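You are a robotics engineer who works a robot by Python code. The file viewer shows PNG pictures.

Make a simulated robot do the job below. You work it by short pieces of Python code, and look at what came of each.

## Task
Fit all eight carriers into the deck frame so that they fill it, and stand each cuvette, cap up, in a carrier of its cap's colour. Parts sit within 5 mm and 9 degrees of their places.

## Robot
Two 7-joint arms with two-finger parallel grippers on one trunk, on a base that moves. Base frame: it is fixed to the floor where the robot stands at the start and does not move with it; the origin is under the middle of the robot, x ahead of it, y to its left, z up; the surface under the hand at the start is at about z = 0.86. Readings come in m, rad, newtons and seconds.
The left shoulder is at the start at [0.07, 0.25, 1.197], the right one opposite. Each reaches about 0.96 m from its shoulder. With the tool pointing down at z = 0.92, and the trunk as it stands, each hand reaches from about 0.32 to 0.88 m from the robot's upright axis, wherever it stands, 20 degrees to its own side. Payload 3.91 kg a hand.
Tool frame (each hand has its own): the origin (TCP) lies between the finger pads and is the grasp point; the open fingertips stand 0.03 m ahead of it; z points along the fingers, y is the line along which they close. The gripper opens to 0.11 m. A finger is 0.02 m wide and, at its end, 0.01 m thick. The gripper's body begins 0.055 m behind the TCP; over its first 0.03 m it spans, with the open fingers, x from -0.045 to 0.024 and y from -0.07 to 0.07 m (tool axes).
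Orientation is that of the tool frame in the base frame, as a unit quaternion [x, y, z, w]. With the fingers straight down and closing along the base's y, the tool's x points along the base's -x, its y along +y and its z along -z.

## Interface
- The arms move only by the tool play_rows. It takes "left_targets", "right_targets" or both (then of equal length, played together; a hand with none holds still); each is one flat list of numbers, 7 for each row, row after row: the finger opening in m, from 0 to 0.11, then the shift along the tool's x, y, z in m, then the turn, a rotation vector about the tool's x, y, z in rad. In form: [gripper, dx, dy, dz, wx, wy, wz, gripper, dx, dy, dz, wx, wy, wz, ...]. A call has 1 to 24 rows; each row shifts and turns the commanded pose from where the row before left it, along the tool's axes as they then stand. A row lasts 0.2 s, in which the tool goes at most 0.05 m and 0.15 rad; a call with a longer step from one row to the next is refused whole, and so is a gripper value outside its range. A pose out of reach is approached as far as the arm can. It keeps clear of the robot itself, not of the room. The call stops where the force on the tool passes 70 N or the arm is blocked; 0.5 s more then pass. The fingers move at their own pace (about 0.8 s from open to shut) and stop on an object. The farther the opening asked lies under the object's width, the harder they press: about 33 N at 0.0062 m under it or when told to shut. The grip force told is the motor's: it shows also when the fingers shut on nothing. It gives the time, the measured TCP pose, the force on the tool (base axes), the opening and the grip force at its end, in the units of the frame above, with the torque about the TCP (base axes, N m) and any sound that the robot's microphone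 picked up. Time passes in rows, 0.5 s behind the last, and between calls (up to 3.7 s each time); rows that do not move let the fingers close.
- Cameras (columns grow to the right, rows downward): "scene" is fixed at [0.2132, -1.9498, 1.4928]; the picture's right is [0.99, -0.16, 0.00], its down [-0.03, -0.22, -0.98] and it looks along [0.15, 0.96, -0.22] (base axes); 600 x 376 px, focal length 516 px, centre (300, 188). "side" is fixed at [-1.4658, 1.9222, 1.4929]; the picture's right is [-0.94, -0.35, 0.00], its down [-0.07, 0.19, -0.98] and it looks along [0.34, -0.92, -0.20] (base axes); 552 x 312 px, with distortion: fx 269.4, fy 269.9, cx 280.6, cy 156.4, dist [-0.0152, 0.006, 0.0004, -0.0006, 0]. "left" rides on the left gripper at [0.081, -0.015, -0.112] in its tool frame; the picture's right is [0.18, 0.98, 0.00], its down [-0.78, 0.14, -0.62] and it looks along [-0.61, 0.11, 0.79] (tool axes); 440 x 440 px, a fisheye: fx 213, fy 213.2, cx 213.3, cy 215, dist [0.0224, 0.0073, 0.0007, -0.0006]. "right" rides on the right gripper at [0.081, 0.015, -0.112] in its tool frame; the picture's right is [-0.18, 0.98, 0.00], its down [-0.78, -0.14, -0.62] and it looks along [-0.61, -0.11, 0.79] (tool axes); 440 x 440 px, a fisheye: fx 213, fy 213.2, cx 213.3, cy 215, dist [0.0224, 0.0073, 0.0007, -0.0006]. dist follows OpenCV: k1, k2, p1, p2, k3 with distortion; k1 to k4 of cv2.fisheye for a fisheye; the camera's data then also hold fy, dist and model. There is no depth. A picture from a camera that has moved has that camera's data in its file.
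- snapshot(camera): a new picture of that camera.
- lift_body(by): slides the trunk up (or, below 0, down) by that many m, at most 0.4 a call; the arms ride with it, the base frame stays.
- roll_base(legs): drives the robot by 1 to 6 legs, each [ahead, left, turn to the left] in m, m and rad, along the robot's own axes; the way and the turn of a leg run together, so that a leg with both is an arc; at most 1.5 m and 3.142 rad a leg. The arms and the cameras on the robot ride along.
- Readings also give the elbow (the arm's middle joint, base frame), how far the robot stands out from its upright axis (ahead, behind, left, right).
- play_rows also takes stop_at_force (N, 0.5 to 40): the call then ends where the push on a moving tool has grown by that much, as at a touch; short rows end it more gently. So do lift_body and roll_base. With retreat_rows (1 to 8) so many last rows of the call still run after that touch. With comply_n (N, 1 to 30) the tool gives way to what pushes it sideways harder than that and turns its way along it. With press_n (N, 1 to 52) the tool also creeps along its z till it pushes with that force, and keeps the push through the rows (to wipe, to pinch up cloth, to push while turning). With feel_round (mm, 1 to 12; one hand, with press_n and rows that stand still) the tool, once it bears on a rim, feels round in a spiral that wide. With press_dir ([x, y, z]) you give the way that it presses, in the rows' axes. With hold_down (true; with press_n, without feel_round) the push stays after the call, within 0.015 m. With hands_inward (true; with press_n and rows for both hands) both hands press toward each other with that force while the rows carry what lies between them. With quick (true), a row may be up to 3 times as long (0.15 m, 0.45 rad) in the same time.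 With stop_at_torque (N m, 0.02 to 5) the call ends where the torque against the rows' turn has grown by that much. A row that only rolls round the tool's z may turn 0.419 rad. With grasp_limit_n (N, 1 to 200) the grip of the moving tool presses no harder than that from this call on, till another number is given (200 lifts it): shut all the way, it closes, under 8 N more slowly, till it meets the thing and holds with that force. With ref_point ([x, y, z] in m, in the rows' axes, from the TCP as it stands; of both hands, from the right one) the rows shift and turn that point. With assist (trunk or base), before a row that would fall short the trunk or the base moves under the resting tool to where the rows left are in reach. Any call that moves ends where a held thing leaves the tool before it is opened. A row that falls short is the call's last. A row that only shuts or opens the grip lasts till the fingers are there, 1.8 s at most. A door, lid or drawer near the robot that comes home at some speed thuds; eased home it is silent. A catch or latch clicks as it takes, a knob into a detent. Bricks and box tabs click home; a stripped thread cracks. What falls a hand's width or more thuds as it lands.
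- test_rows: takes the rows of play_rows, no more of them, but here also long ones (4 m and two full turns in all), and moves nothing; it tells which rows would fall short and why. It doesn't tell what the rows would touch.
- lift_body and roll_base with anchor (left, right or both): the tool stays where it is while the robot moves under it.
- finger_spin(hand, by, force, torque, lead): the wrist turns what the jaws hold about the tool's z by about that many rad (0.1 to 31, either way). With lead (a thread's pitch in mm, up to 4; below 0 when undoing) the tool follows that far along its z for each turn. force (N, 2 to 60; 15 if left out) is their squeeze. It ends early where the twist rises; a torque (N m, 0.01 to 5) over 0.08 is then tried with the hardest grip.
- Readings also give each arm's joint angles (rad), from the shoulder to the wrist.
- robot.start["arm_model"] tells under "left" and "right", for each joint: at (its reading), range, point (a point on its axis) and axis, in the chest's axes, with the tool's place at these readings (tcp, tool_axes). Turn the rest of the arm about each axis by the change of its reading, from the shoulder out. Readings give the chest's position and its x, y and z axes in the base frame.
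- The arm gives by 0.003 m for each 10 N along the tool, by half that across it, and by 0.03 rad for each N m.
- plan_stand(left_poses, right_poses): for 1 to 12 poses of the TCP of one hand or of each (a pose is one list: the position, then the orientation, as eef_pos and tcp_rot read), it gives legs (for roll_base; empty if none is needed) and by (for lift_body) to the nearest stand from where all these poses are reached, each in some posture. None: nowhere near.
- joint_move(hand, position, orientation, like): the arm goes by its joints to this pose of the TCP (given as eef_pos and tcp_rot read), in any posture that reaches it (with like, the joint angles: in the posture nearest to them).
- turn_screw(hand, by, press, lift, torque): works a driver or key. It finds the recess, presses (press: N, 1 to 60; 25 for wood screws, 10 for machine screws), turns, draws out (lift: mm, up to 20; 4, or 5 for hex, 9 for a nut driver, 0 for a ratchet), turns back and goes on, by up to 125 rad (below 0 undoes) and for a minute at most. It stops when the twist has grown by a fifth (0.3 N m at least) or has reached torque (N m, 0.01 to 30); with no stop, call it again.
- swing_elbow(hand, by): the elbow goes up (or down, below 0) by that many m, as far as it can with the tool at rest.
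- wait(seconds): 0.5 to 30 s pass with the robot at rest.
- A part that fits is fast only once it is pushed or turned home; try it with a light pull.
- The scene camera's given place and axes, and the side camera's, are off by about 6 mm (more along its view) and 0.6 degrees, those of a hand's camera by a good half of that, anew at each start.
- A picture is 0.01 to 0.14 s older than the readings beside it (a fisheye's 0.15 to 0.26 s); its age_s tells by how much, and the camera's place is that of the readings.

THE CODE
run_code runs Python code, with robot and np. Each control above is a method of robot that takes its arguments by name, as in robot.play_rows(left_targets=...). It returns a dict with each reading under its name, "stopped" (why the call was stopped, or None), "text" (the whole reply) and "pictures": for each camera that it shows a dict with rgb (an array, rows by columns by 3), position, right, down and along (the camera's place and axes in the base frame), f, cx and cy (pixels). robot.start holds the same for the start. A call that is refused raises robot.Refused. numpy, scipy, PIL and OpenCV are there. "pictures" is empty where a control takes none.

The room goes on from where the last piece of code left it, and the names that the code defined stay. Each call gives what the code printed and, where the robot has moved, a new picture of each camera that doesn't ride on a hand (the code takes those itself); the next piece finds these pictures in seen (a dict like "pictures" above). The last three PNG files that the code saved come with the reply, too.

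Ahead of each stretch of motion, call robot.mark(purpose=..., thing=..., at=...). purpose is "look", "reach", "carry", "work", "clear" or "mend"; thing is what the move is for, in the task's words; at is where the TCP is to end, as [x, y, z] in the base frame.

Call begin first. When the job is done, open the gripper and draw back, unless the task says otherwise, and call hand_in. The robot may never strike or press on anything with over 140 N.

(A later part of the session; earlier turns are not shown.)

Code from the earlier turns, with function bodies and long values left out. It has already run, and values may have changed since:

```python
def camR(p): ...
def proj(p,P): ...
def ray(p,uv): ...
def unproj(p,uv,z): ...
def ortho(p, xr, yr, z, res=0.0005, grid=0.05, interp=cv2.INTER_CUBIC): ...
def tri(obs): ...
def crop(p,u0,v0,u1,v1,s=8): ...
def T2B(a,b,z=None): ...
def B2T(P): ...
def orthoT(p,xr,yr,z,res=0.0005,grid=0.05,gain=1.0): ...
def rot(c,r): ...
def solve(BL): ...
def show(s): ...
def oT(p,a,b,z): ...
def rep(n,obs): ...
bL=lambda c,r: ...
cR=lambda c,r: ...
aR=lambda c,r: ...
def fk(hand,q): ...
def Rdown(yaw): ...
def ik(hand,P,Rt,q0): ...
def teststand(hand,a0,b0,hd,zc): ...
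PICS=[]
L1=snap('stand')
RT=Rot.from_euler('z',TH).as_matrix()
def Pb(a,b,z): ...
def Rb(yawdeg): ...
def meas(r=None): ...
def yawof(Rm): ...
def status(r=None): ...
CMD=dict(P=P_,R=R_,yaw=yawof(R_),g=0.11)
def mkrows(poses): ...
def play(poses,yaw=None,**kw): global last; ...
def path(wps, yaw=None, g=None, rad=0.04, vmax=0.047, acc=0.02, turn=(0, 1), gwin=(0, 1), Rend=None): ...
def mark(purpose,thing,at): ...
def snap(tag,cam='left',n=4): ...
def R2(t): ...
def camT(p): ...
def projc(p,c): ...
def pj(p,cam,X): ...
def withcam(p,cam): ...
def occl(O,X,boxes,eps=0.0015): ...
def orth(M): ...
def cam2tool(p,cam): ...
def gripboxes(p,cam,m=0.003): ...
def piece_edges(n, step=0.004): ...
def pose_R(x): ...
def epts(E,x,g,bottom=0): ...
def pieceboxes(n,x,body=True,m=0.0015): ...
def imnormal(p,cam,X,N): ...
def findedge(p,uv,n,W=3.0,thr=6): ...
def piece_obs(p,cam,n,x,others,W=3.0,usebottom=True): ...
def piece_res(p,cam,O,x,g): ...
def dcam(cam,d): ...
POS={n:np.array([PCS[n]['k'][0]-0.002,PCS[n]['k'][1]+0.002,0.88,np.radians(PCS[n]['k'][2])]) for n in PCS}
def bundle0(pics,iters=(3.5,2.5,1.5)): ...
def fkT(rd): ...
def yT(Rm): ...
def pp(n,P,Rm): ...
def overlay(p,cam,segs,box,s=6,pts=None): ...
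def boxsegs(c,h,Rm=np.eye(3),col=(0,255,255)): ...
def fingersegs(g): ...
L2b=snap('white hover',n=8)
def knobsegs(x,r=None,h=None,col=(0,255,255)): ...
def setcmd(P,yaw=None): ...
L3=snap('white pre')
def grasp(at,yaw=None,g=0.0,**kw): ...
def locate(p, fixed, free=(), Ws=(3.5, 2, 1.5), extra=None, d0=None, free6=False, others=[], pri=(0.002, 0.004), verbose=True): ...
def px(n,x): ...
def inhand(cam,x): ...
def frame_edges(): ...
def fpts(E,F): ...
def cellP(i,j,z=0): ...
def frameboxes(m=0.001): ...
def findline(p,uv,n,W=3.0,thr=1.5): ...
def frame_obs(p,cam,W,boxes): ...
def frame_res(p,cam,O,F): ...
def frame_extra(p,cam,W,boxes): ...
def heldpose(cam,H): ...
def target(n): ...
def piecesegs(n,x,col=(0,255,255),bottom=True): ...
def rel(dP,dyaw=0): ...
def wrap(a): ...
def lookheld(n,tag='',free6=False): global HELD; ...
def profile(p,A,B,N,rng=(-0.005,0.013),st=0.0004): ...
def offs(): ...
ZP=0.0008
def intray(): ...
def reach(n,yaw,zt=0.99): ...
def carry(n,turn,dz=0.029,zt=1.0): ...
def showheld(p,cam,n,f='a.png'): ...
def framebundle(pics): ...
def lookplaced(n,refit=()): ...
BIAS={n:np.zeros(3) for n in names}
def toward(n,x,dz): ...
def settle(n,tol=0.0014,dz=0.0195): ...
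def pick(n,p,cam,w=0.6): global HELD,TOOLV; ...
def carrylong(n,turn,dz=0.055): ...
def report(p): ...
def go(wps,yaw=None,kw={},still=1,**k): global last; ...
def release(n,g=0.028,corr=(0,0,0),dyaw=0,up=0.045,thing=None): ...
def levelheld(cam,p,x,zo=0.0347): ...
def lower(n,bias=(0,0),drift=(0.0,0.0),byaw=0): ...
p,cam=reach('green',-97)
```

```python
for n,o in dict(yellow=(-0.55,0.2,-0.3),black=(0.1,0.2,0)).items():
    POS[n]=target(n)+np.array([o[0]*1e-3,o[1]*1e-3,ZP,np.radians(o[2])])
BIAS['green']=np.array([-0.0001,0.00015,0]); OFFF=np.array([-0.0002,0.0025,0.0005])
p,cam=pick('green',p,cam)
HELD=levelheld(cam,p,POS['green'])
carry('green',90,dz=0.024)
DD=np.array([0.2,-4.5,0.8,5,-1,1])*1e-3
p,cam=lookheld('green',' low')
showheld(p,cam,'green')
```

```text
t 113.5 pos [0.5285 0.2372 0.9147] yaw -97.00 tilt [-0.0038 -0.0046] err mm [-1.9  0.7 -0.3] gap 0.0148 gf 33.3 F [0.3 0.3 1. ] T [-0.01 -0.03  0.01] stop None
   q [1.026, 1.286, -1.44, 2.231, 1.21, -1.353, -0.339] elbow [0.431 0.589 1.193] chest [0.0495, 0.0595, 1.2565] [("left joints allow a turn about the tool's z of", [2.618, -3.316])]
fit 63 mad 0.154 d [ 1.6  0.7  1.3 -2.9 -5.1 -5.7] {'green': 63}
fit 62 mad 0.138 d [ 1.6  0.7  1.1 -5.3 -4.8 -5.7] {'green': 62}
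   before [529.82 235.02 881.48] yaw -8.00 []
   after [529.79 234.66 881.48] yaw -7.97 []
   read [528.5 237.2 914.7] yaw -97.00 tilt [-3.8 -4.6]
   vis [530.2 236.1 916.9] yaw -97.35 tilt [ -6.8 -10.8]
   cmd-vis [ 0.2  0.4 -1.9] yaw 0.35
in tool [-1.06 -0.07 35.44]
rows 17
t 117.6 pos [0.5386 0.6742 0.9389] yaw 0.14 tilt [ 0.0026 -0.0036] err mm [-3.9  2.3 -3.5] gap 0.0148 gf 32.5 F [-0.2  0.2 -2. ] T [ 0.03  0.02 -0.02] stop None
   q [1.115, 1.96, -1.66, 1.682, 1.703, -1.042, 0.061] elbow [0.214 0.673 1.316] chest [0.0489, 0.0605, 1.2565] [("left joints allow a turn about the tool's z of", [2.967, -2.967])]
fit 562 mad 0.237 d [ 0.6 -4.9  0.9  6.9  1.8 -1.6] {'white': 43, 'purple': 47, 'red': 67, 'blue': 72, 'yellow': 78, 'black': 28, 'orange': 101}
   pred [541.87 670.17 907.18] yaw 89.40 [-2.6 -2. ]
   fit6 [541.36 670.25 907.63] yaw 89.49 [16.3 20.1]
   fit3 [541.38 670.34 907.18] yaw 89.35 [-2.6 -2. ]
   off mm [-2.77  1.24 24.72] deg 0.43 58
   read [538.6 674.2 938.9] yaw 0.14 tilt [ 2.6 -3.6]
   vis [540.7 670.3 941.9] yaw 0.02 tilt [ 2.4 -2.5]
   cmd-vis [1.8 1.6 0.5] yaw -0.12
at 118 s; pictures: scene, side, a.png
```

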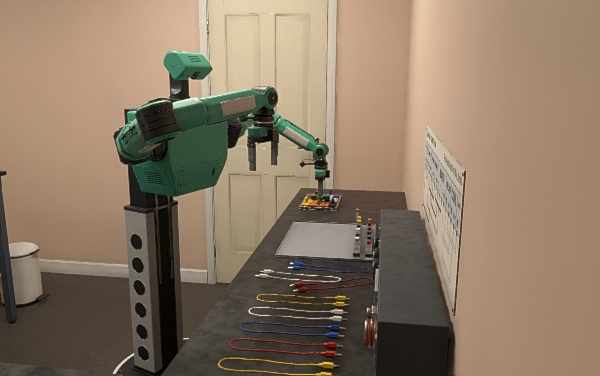

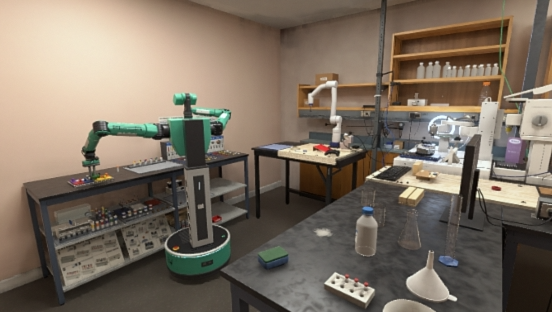

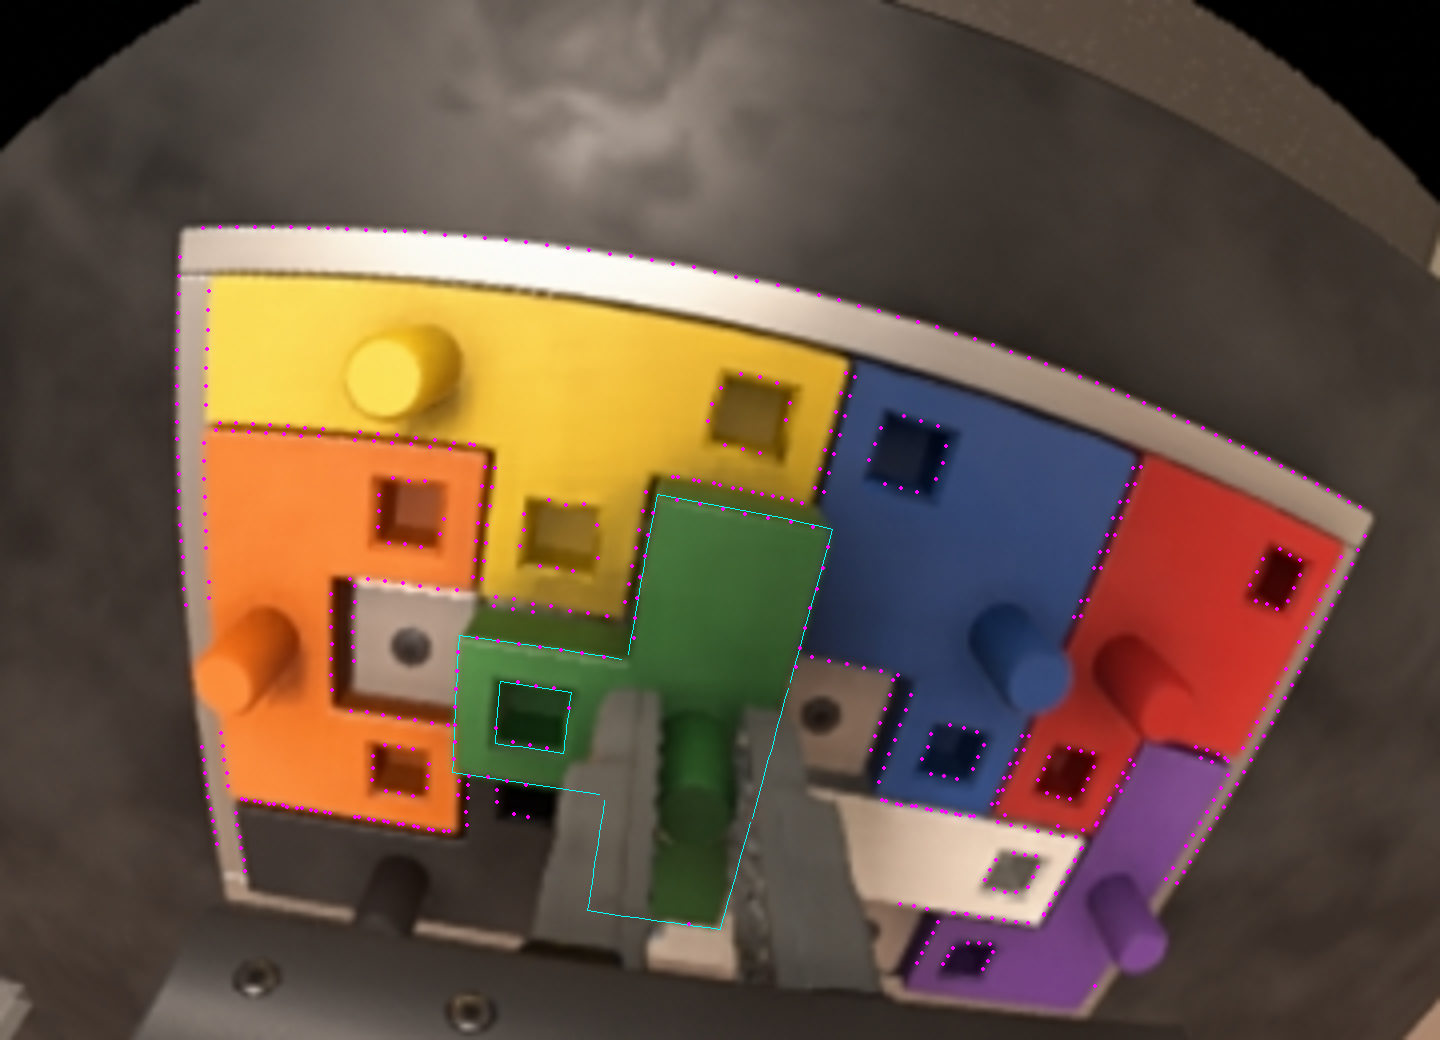

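```python
HELD=levelheld(cam,p,POS['green'],0.0349)
at,yw=toward('green',POS['green'],0.0205); at[:2]+=[-0.0008,0.0004]; go([at],yaw=yw,acc=0.003)
p,cam=lookheld('green',' low2')
e=POS['green'][:2]-target('green')[:2]-BIAS['green'][:2]
if np.abs(e).max()<0.0013 and abs(wrap(POS['green'][3]-target('green')[3]))<0.012: p,cam=lower('green',bias=e*0.2)
showheld(p,cam,'green')
```

```text
in tool [-0.58  0.12 34.7 ]
rows 3
t 118.4 pos [0.5402 0.6724 0.9357] yaw -0.33 tilt [ 0.0009 -0.0059] err mm [-4.1  1.2 -2.5] gap 0.0148 gf 33.2 F [ 0.5  0.4 -1. ] T [-0.01  0.01 -0.01] stop None
   q [1.114, 1.951, -1.665, 1.674, 1.703, -1.037, 0.052] elbow [0.218 0.671 1.313] chest [0.049, 0.0604, 1.2565] [("left joints allow a turn about the tool's z of", [2.967, -2.967])]
fit 624 mad 0.273 d [ 2.  -3.7  1.6  6.5  1.  -0.7] {'white': 43, 'purple': 51, 'red': 79, 'blue': 86, 'yellow': 106, 'black': 28, 'orange': 105}
   pred [544.58 670.22 903.69] yaw 88.86 [-2.9 -0.7]
   fit6 [544.62 670.11 904.34] yaw 89.10 [19.9 17.6]
   fit3 [544.8  670.17 903.69] yaw 88.71 [-2.9 -0.7]
   off mm [ 0.64  1.07 21.23] deg -0.21 60
   read [540.2 672.4 935.7] yaw -0.33 tilt [ 0.9 -5.9]
   vis [544.  670.2 938.6] yaw -0.47 tilt [ 0.9 -2.9]
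   cmd-vis [ 0.4  1.  -0.4] yaw -0.06
t 120.2 pos [0.541  0.6727 0.9155] yaw -0.33 tilt [ 0.0026 -0.0037] err mm [-2.7  2.3 -1.4] gap 0.0148 gf 33.0 F [ 0.8 -1.   3.2] T [ 0.05 -0.08 -0.02] stop None
   q [1.103, 1.923, -1.703, 1.656, 1.703, -0.983, 0.056] elbow [0.229 0.673 1.309] chest [0.0485, 0.06, 1.2566] [("left joints allow a turn about the tool's z of", [2.967, -2.967])]
fit 562 mad 0.314 d [ 0.3 -5.2 -1.2  8.3 -0.8  0.2] {'white': 44, 'purple': 32, 'red': 78, 'blue': 80, 'yellow': 74, 'black': 30, 'orange': 104}
   pred [544.6  668.72 883.22] yaw 88.84 [-1.2 -4.7]
   fit6 [542.64 667.87 887.81] yaw 89.13 [ 86.4 -22.2]
   fit3 [543.61 668.54 883.22] yaw 88.31 [-1.2 -4.7]
   off mm [-0.54 -0.56  0.76] deg -0.62 48
   read [541.  672.7 915.5] yaw -0.33 tilt [ 2.6 -3.7]
   vis [543.9 668.6 918.1] yaw -0.50 tilt [ 4.5 -1. ]
   cmd-vis [-0.1  1.8 -1.1] yaw 0.18
at 120 s; pictures: scene, side, a.png
```

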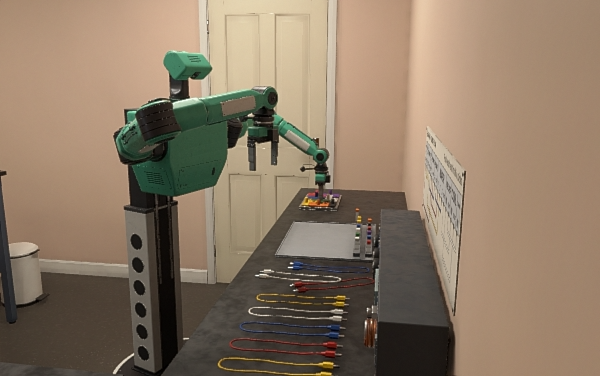

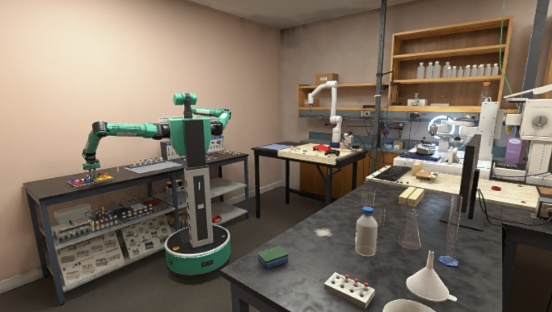

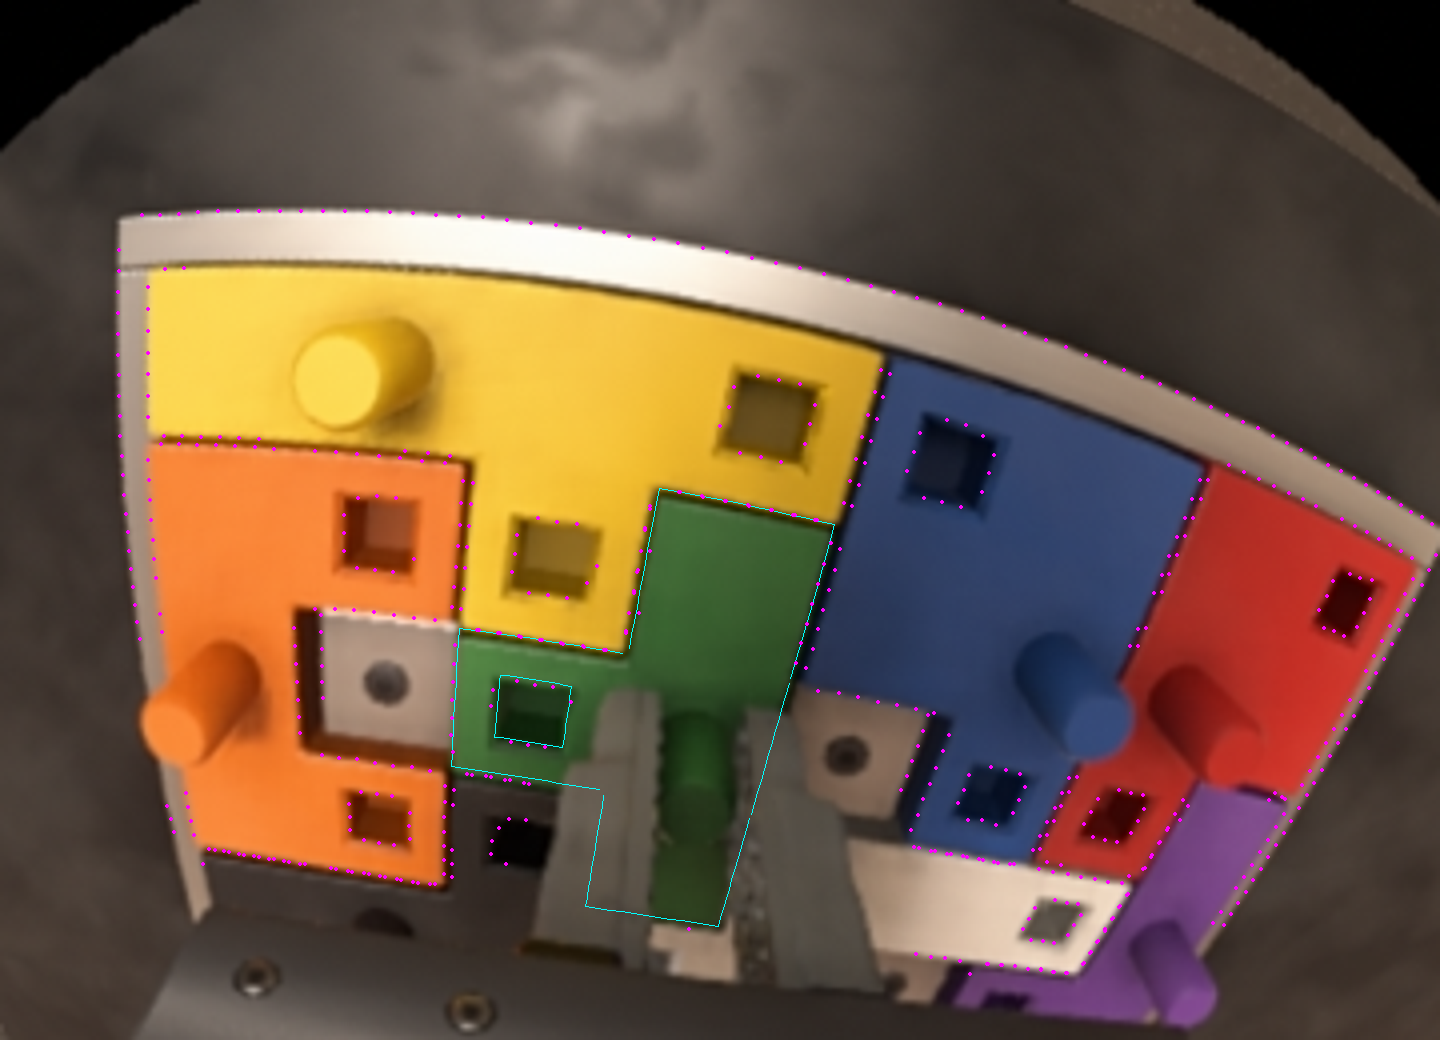

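```python
POS['green']=heldpose(cam,HELD)
release('green',up=0.06)
p,cam=lookplaced('green'); report(p); crop(p,40,0,400,260,4).save('a.png'); PFULL=p
byt=lambda t:[q for q in PICS if q['tag']==t and q['cam']=='left'][-1]
crop(byt('black pre'),100,0,340,140,6).save('b.png')
crop(byt('blue held'),60,160,440,290,4).save('c.png')
```

```text
t 121.8 pos [0.5431 0.6715 0.9752] yaw -0.33 tilt [ 0.0026 -0.0037] err mm [-0.6  1.1 -1.7] gap 0.0288 gf 0.0 F [0.3 0.1 0.1] T [0.   0.02 0.01] stop None
   q [1.126, 1.997, -1.576, 1.703, 1.707, -1.134, 0.052] elbow [0.201 0.673 1.319] chest [0.0501, 0.0608, 1.2567] [("left joints allow a turn about the tool's z of", [2.967, -2.967])]
fit 737 mad 0.238 d [ 1.8 -5.4 -2.   5.6  3.5  0.6] {'white': 65, 'purple': 60, 'red': 86, 'blue': 82, 'yellow': 108, 'black': 35, 'orange': 80, 'green': 62}
    white off [0.  0.  0.8] deg -0.05
    purple off [0.2 0.3 0.8] deg -0.20
    red off [-0.5   1.25  0.8 ] deg 0.00
    blue off [0.2  0.85 0.8 ] deg 0.00
    yellow off [-0.55  0.2   0.8 ] deg -0.30
    black off [0.1 0.2 0.8] deg 0.00
    orange off [-0.53 -0.7   0.8 ] deg 0.01
    green off [ 0.65 -1.05  0.8 ] deg -1.11
   read [543.1 671.5 975.2] yaw -0.33 tilt [ 2.6 -3.7]
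   vis [545.  668.3 975.9] yaw -0.44 tilt [ 1.9 -2.7]
   cmd-vis [-1.2  2.1  1. ] yaw 0.13
at 122 s; pictures: scene, side, a.png, b.png, c.png
```

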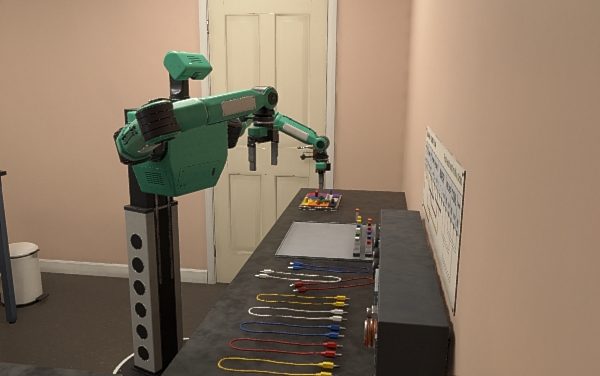

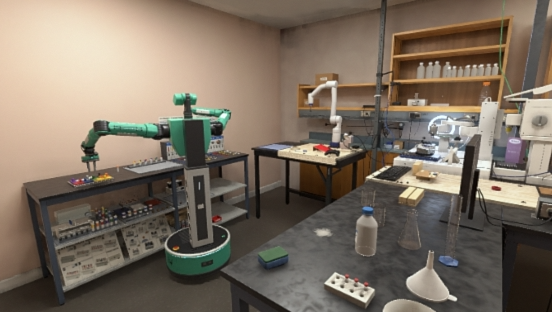

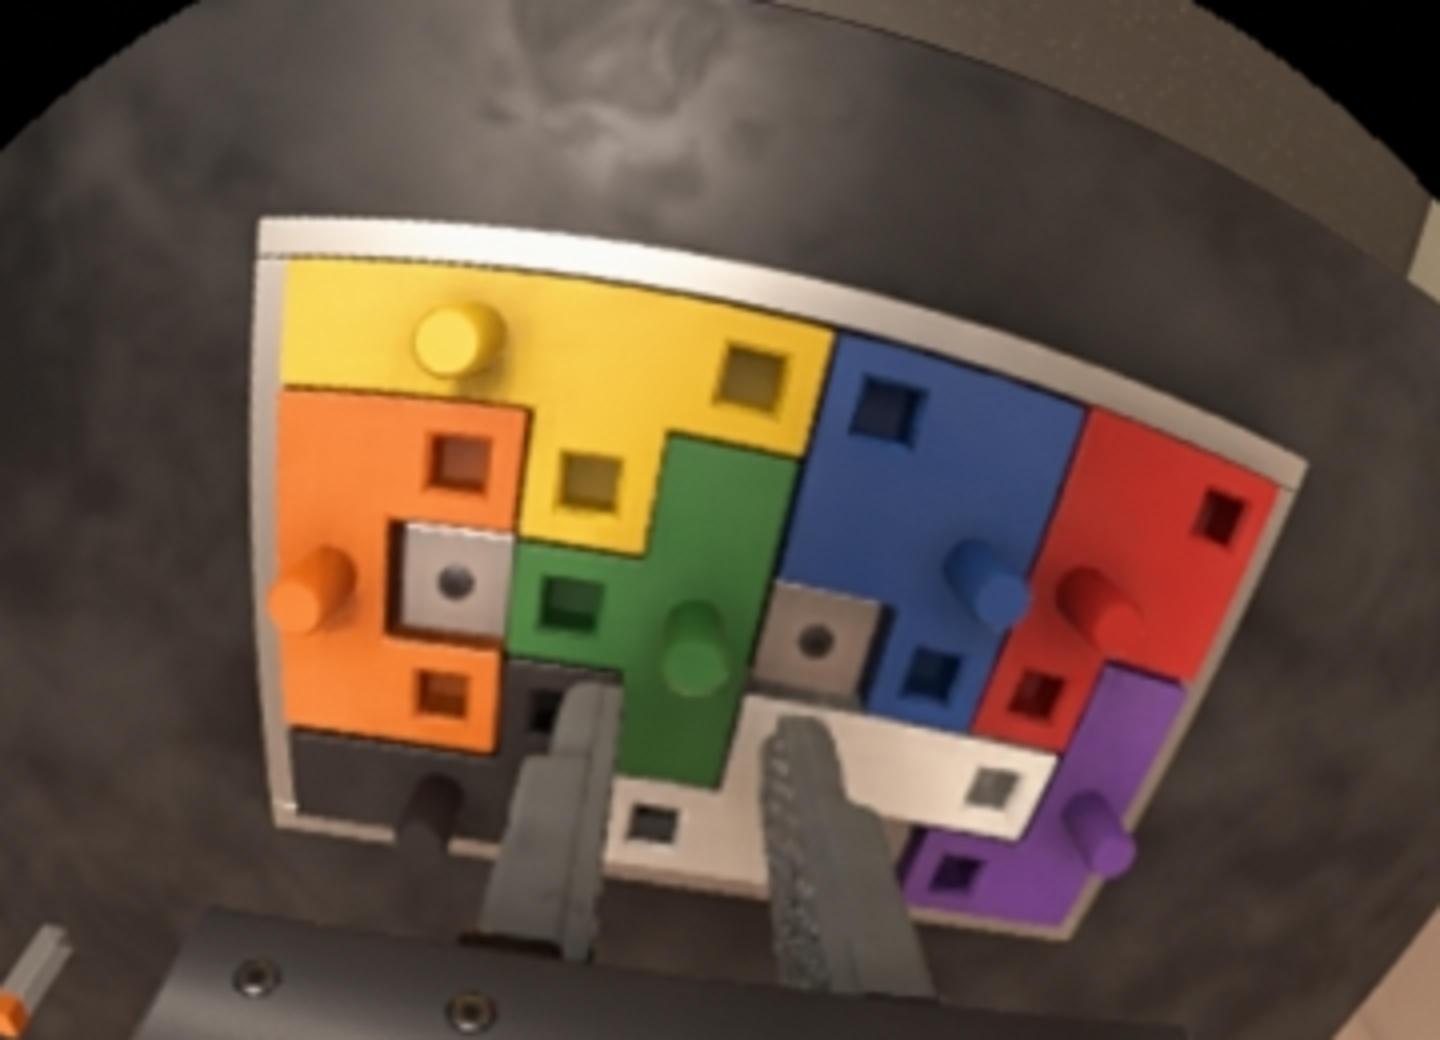

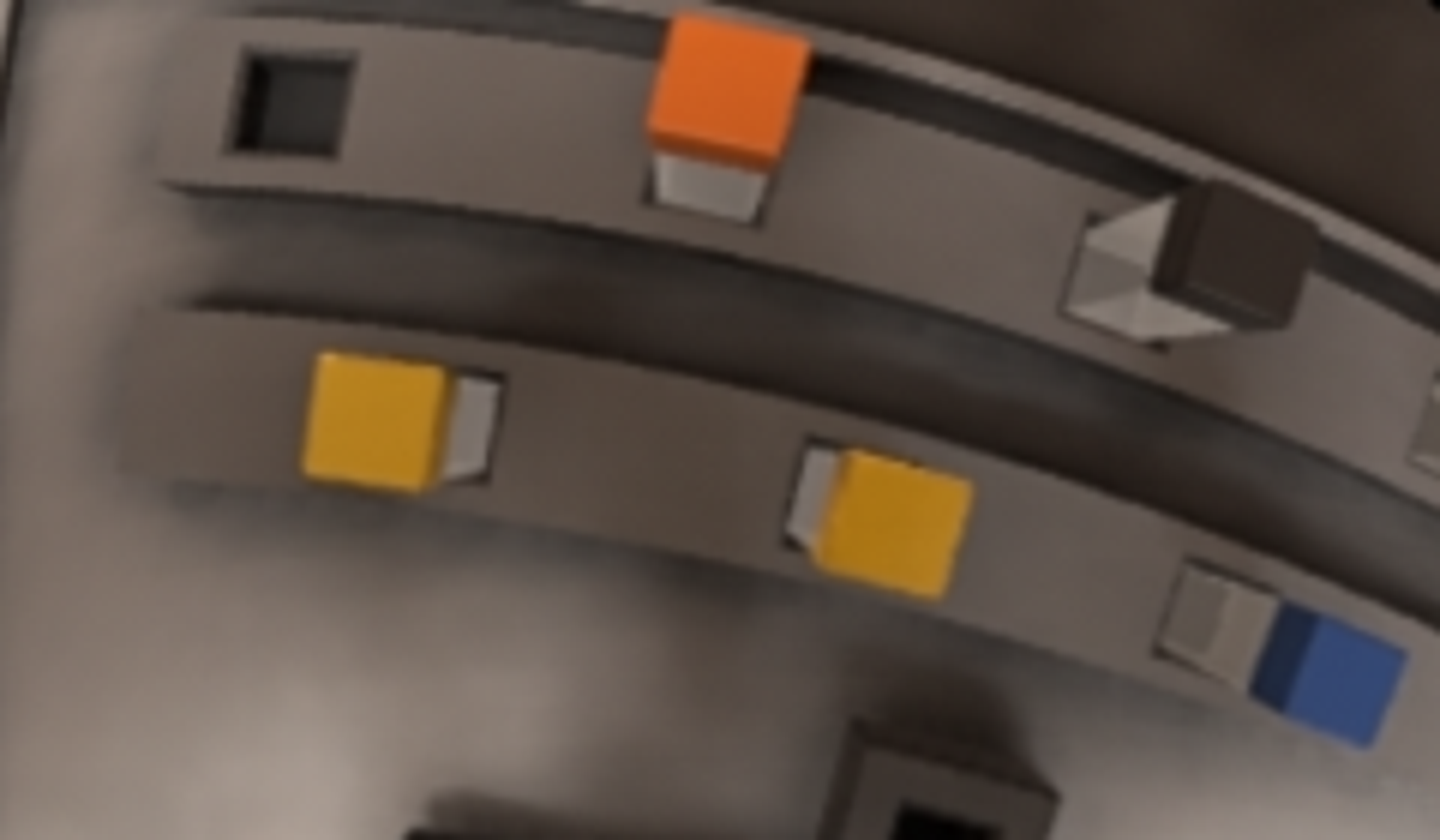

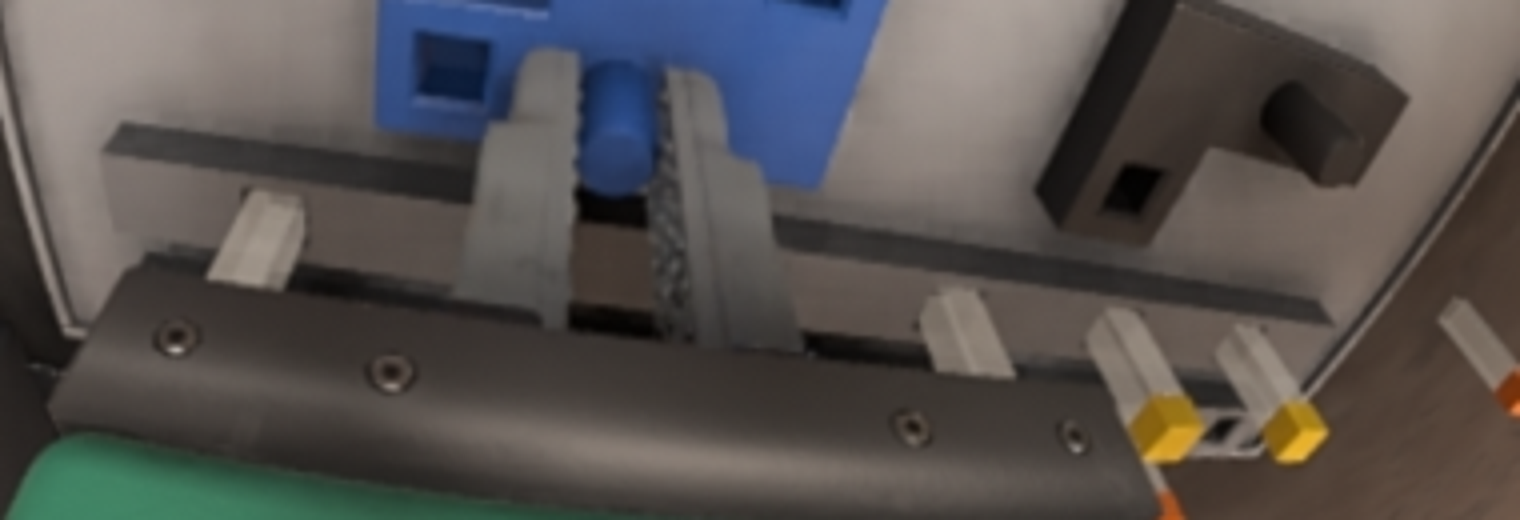

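```python
CG=dict(hw=0.0064,hc=0.010,H=0.055)
CUV={}
for k,c in enumerate(['white','green','white','blue','yellow','yellow']): CUV['F%d'%k]=dict(col=c,x=np.array([0.738,-0.023+0.056*k,0.922,0.]))
for k,c in enumerate(['red','blue','purple','red','black','orange']): CUV['B%d'%k]=dict(col=c,x=np.array([0.780,-0.051+0.056*k,0.922,0.]))
CUV['X']=dict(col='orange',x=np.array([0.72,0.405,0.917,0.]))
camv=lambda q: dcam(camT(q),q['d'])
def sil_local(cam,x,hw,z0,z1,ts=(-0.5,0,0.5)):
    # silhouette of a box (unit coords: sx,sy in -1..1, sz 0 top..1 bottom), with the edge direction
    Rm=pose_R(x); o=Rm.T@(cam[0]-x[:3]); c=np.array([0,0,-(z0+z1)/2]); h=np.array([hw,hw,(z1-z0)/2]); o=o-c; out=[]
    for ax in range(3):
        a1,a2=(ax+1)%3,(ax+2)%3
        for s1 in(-1,1):
            for s2 in(-1,1):
                if (s1*o[a1]>h[a1])!=(s2*o[a2]>h[a2]):
                    for t in ts:
                        u=np.zeros(3); u[a1]=s1; u[a2]=s2; u[ax]=t; out.append(np.r_[u,ax])
    return np.array(out)
def boxpts(U,x,hw,z0,z1): return (U[:,:3]*np.array([hw,hw,(z1-z0)/2])+[0,0,-(z0+z1)/2])@pose_R(x).T+x[:3]
def box_obs(p,cam,x,hw,z0,z1,boxes,W,ts=(-0.5,0,0.5),thr=4):
    U=sil_local(cam,x,hw,z0,z1,ts); X=boxpts(U,x,hw,z0,z1); uv=pj(p,cam,X)
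    t=pj(p,cam,X+1e-4*pose_R(x).T[U[:,3].astype(int)])-uv; t/=np.linalg.norm(t,axis=1,keepdims=True); n=np.c_[-t[:,1],t[:,0]]
    n*=np.sign(((uv-uv.mean(0))*n).sum(1))[:,None]
    m,ok,st=findedge(p,uv,n,W,thr); ok&=~occl(cam[0],X,boxes) if boxes else True
    return np.c_[U,st,0*st,m,n][ok]
def box_res(p,cam,O,x,hw,z0,z1): return ((pj(p,cam,boxpts(O,x,hw,z0,z1))-O[:,6:8])*O[:,8:10]).sum(1)
def cuvbox(x,m=0.001): return (x[:3]+pose_R(x)@[0,0,-CG['H']/2],np.array([CG['hw']+m,CG['hw']+m,CG['H']/2+m]),pose_R(x))
def capsegs(x,col=(0,255,255)): return boxsegs(x[:3]+pose_R(x)@[0,0,-CG['hc']/2],[CG['hw'],CG['hw'],CG['hc']/2],pose_R(x),col)
def cuvsegs(x,col=(0,255,255)): return capsegs(x,col)+boxsegs(*cuvbox(x,0),col)
# free cuvette: triangulate the cap first
def blob(q,uv,r=9):
    u,v=int(uv[0]),int(uv[1]); a=q['rgb'][v-r:v+r+1,u-r:u+r+1].astype(float); m=(a[...,0]>1.6*a[...,1])&(a[...,0]>2.5*a[...,2]); vv,uu=np.nonzero(m); return np.array([uu.mean()+u-r,vv.mean()+v-r])
ob=[(byt('white over frame'),(54/3,711/3)),(byt('black placed'),(40+46/4,943/4)),(L1,(671/2,335/2)),(L3,(1108/3,868/3)),(L2b,(709/2,519/2)),(byt('blue pre'),(1286/3,730/3))]
P,e=tri([(withcam(q,camv(q)),blob(q,uv)) for q,uv in ob]); print(B2T(P),e); CUV['X']['x'][:3]=B2T(P)+[0,0,0.005]
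q=byt('black pre'); overlay(q,camv(q),sum([capsegs(c['x']) for c in CUV.values()],[]),(0,0,440,200),3).save('a.png')
q=byt('blue pre'); overlay(q,camv(q),sum([capsegs(c['x']) for c in CUV.values()],[]),(80,160,440,290),4).save('b.png')
q=L1; overlay(q,camv(q),sum([capsegs(c['x']) for c in CUV.values()],[]),(120,140,360,240),6).save('c.png')
```

```text
[0.72877219 0.4110059  0.90824042] [array([-0.1,  0.3]), array([0.6, 0.6]), array([-0.4, -0.5]), array([-0.1,  0.1]), array([-0.1, -0.1]), array([0.4, 0.1])]
at 122 s; pictures: a.png, b.png, c.png
```

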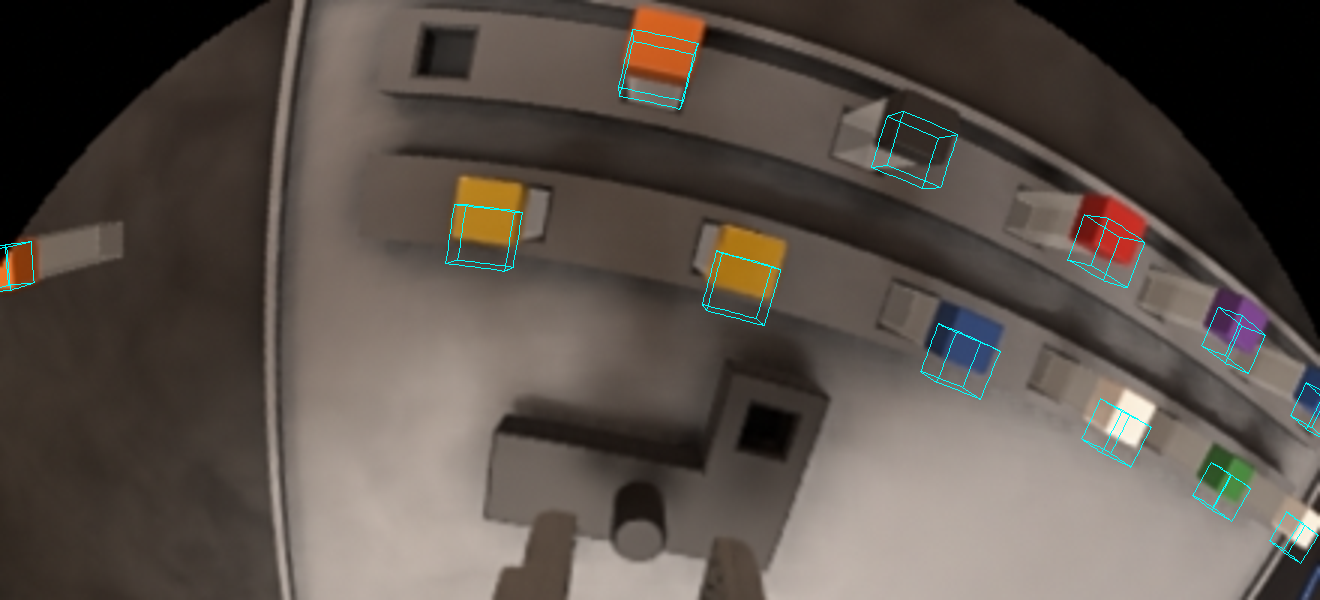

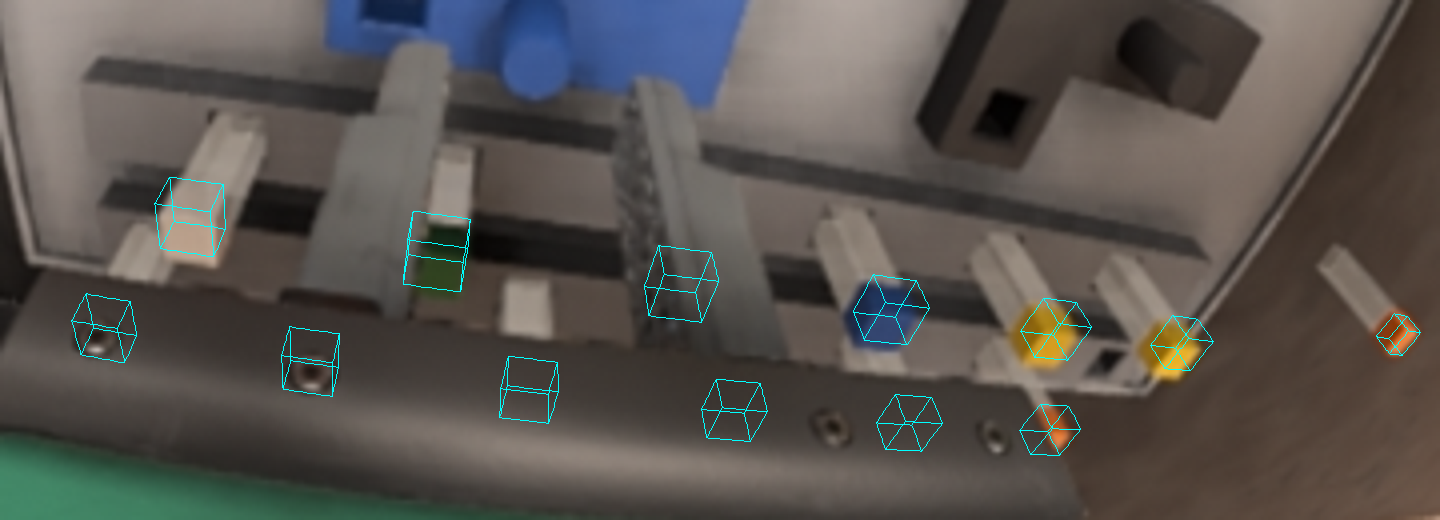

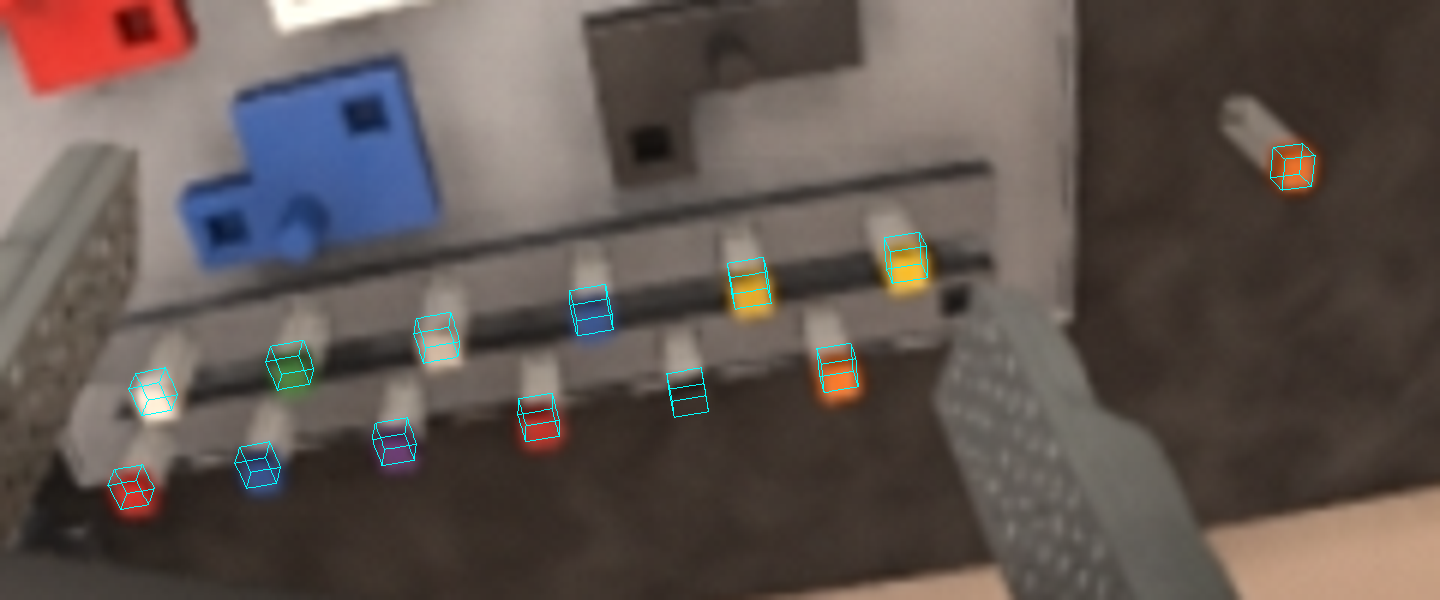

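```python
for k,c in CUV.items():
    if k!='X': c['x'][0]+=0.0048; c['x'][2]=0.9205
TR=dict(x=np.array([0.632,0.116,0.870,0.]),ha=0.170,hb=0.215)
TE=np.array([[s,t,s,0] for s in(-1,1) for t in np.linspace(-0.95,0.95,48)]+[[t,s,0,s] for s in(-1,1) for t in np.linspace(-0.95,0.95,40)])
def tpts(E,T): Rm=R2(T['x'][3]); return np.c_[E[:,0]*T['ha'],E[:,1]*T['hb'],0*E[:,0]]@Rm.T+T['x'][:3],np.c_[E[:,2:4],0*E[:,0]]@Rm.T
def tri2(obs): P,e=tri([(withcam(q,camv(q)),np.array(uv,float)) for q,uv in obs]); print(np.round(B2T(P),4),e); return B2T(P)
c1=tri2([(L2b,(776/2-.25,214/2-.25)),(L3,(1272/3-.33,360/3-.33)),(byt('purple pre'),(977/3-.33,79/3-.33)),(byt('green pre'),(419/3-.33,144/3-.33))])
c2=tri2([(L2b,(134/2-.25,75/2-.25)),(byt('red pre'),(433/3-.33,66/3-.33)),(byt('orange pre'),(410/3-.33,249/3-.33)),(L1,(156/2-.25,189/2-.25))])
q=L2b; crop(q,0,220,110,330,8).save('a.png')
q=byt('blue pre'); crop(q,0,190,130,350,6).save('b.png')
q=L1; crop(q,0,200,120,340,7).save('c.png')
```

```text
[0.4613 0.3385 0.8672] [array([0.8, 0. ]), array([-0.6, -0.2]), array([-0.1,  0.4]), array([0.1, 0.4])]
[ 0.4596 -0.1017  0.8681] [array([0.7, 0.3]), array([0. , 0.3]), array([ 0.3, -0. ]), array([-0.6, -0. ])]
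at 122 s; pictures: a.png, b.png, c.png
```

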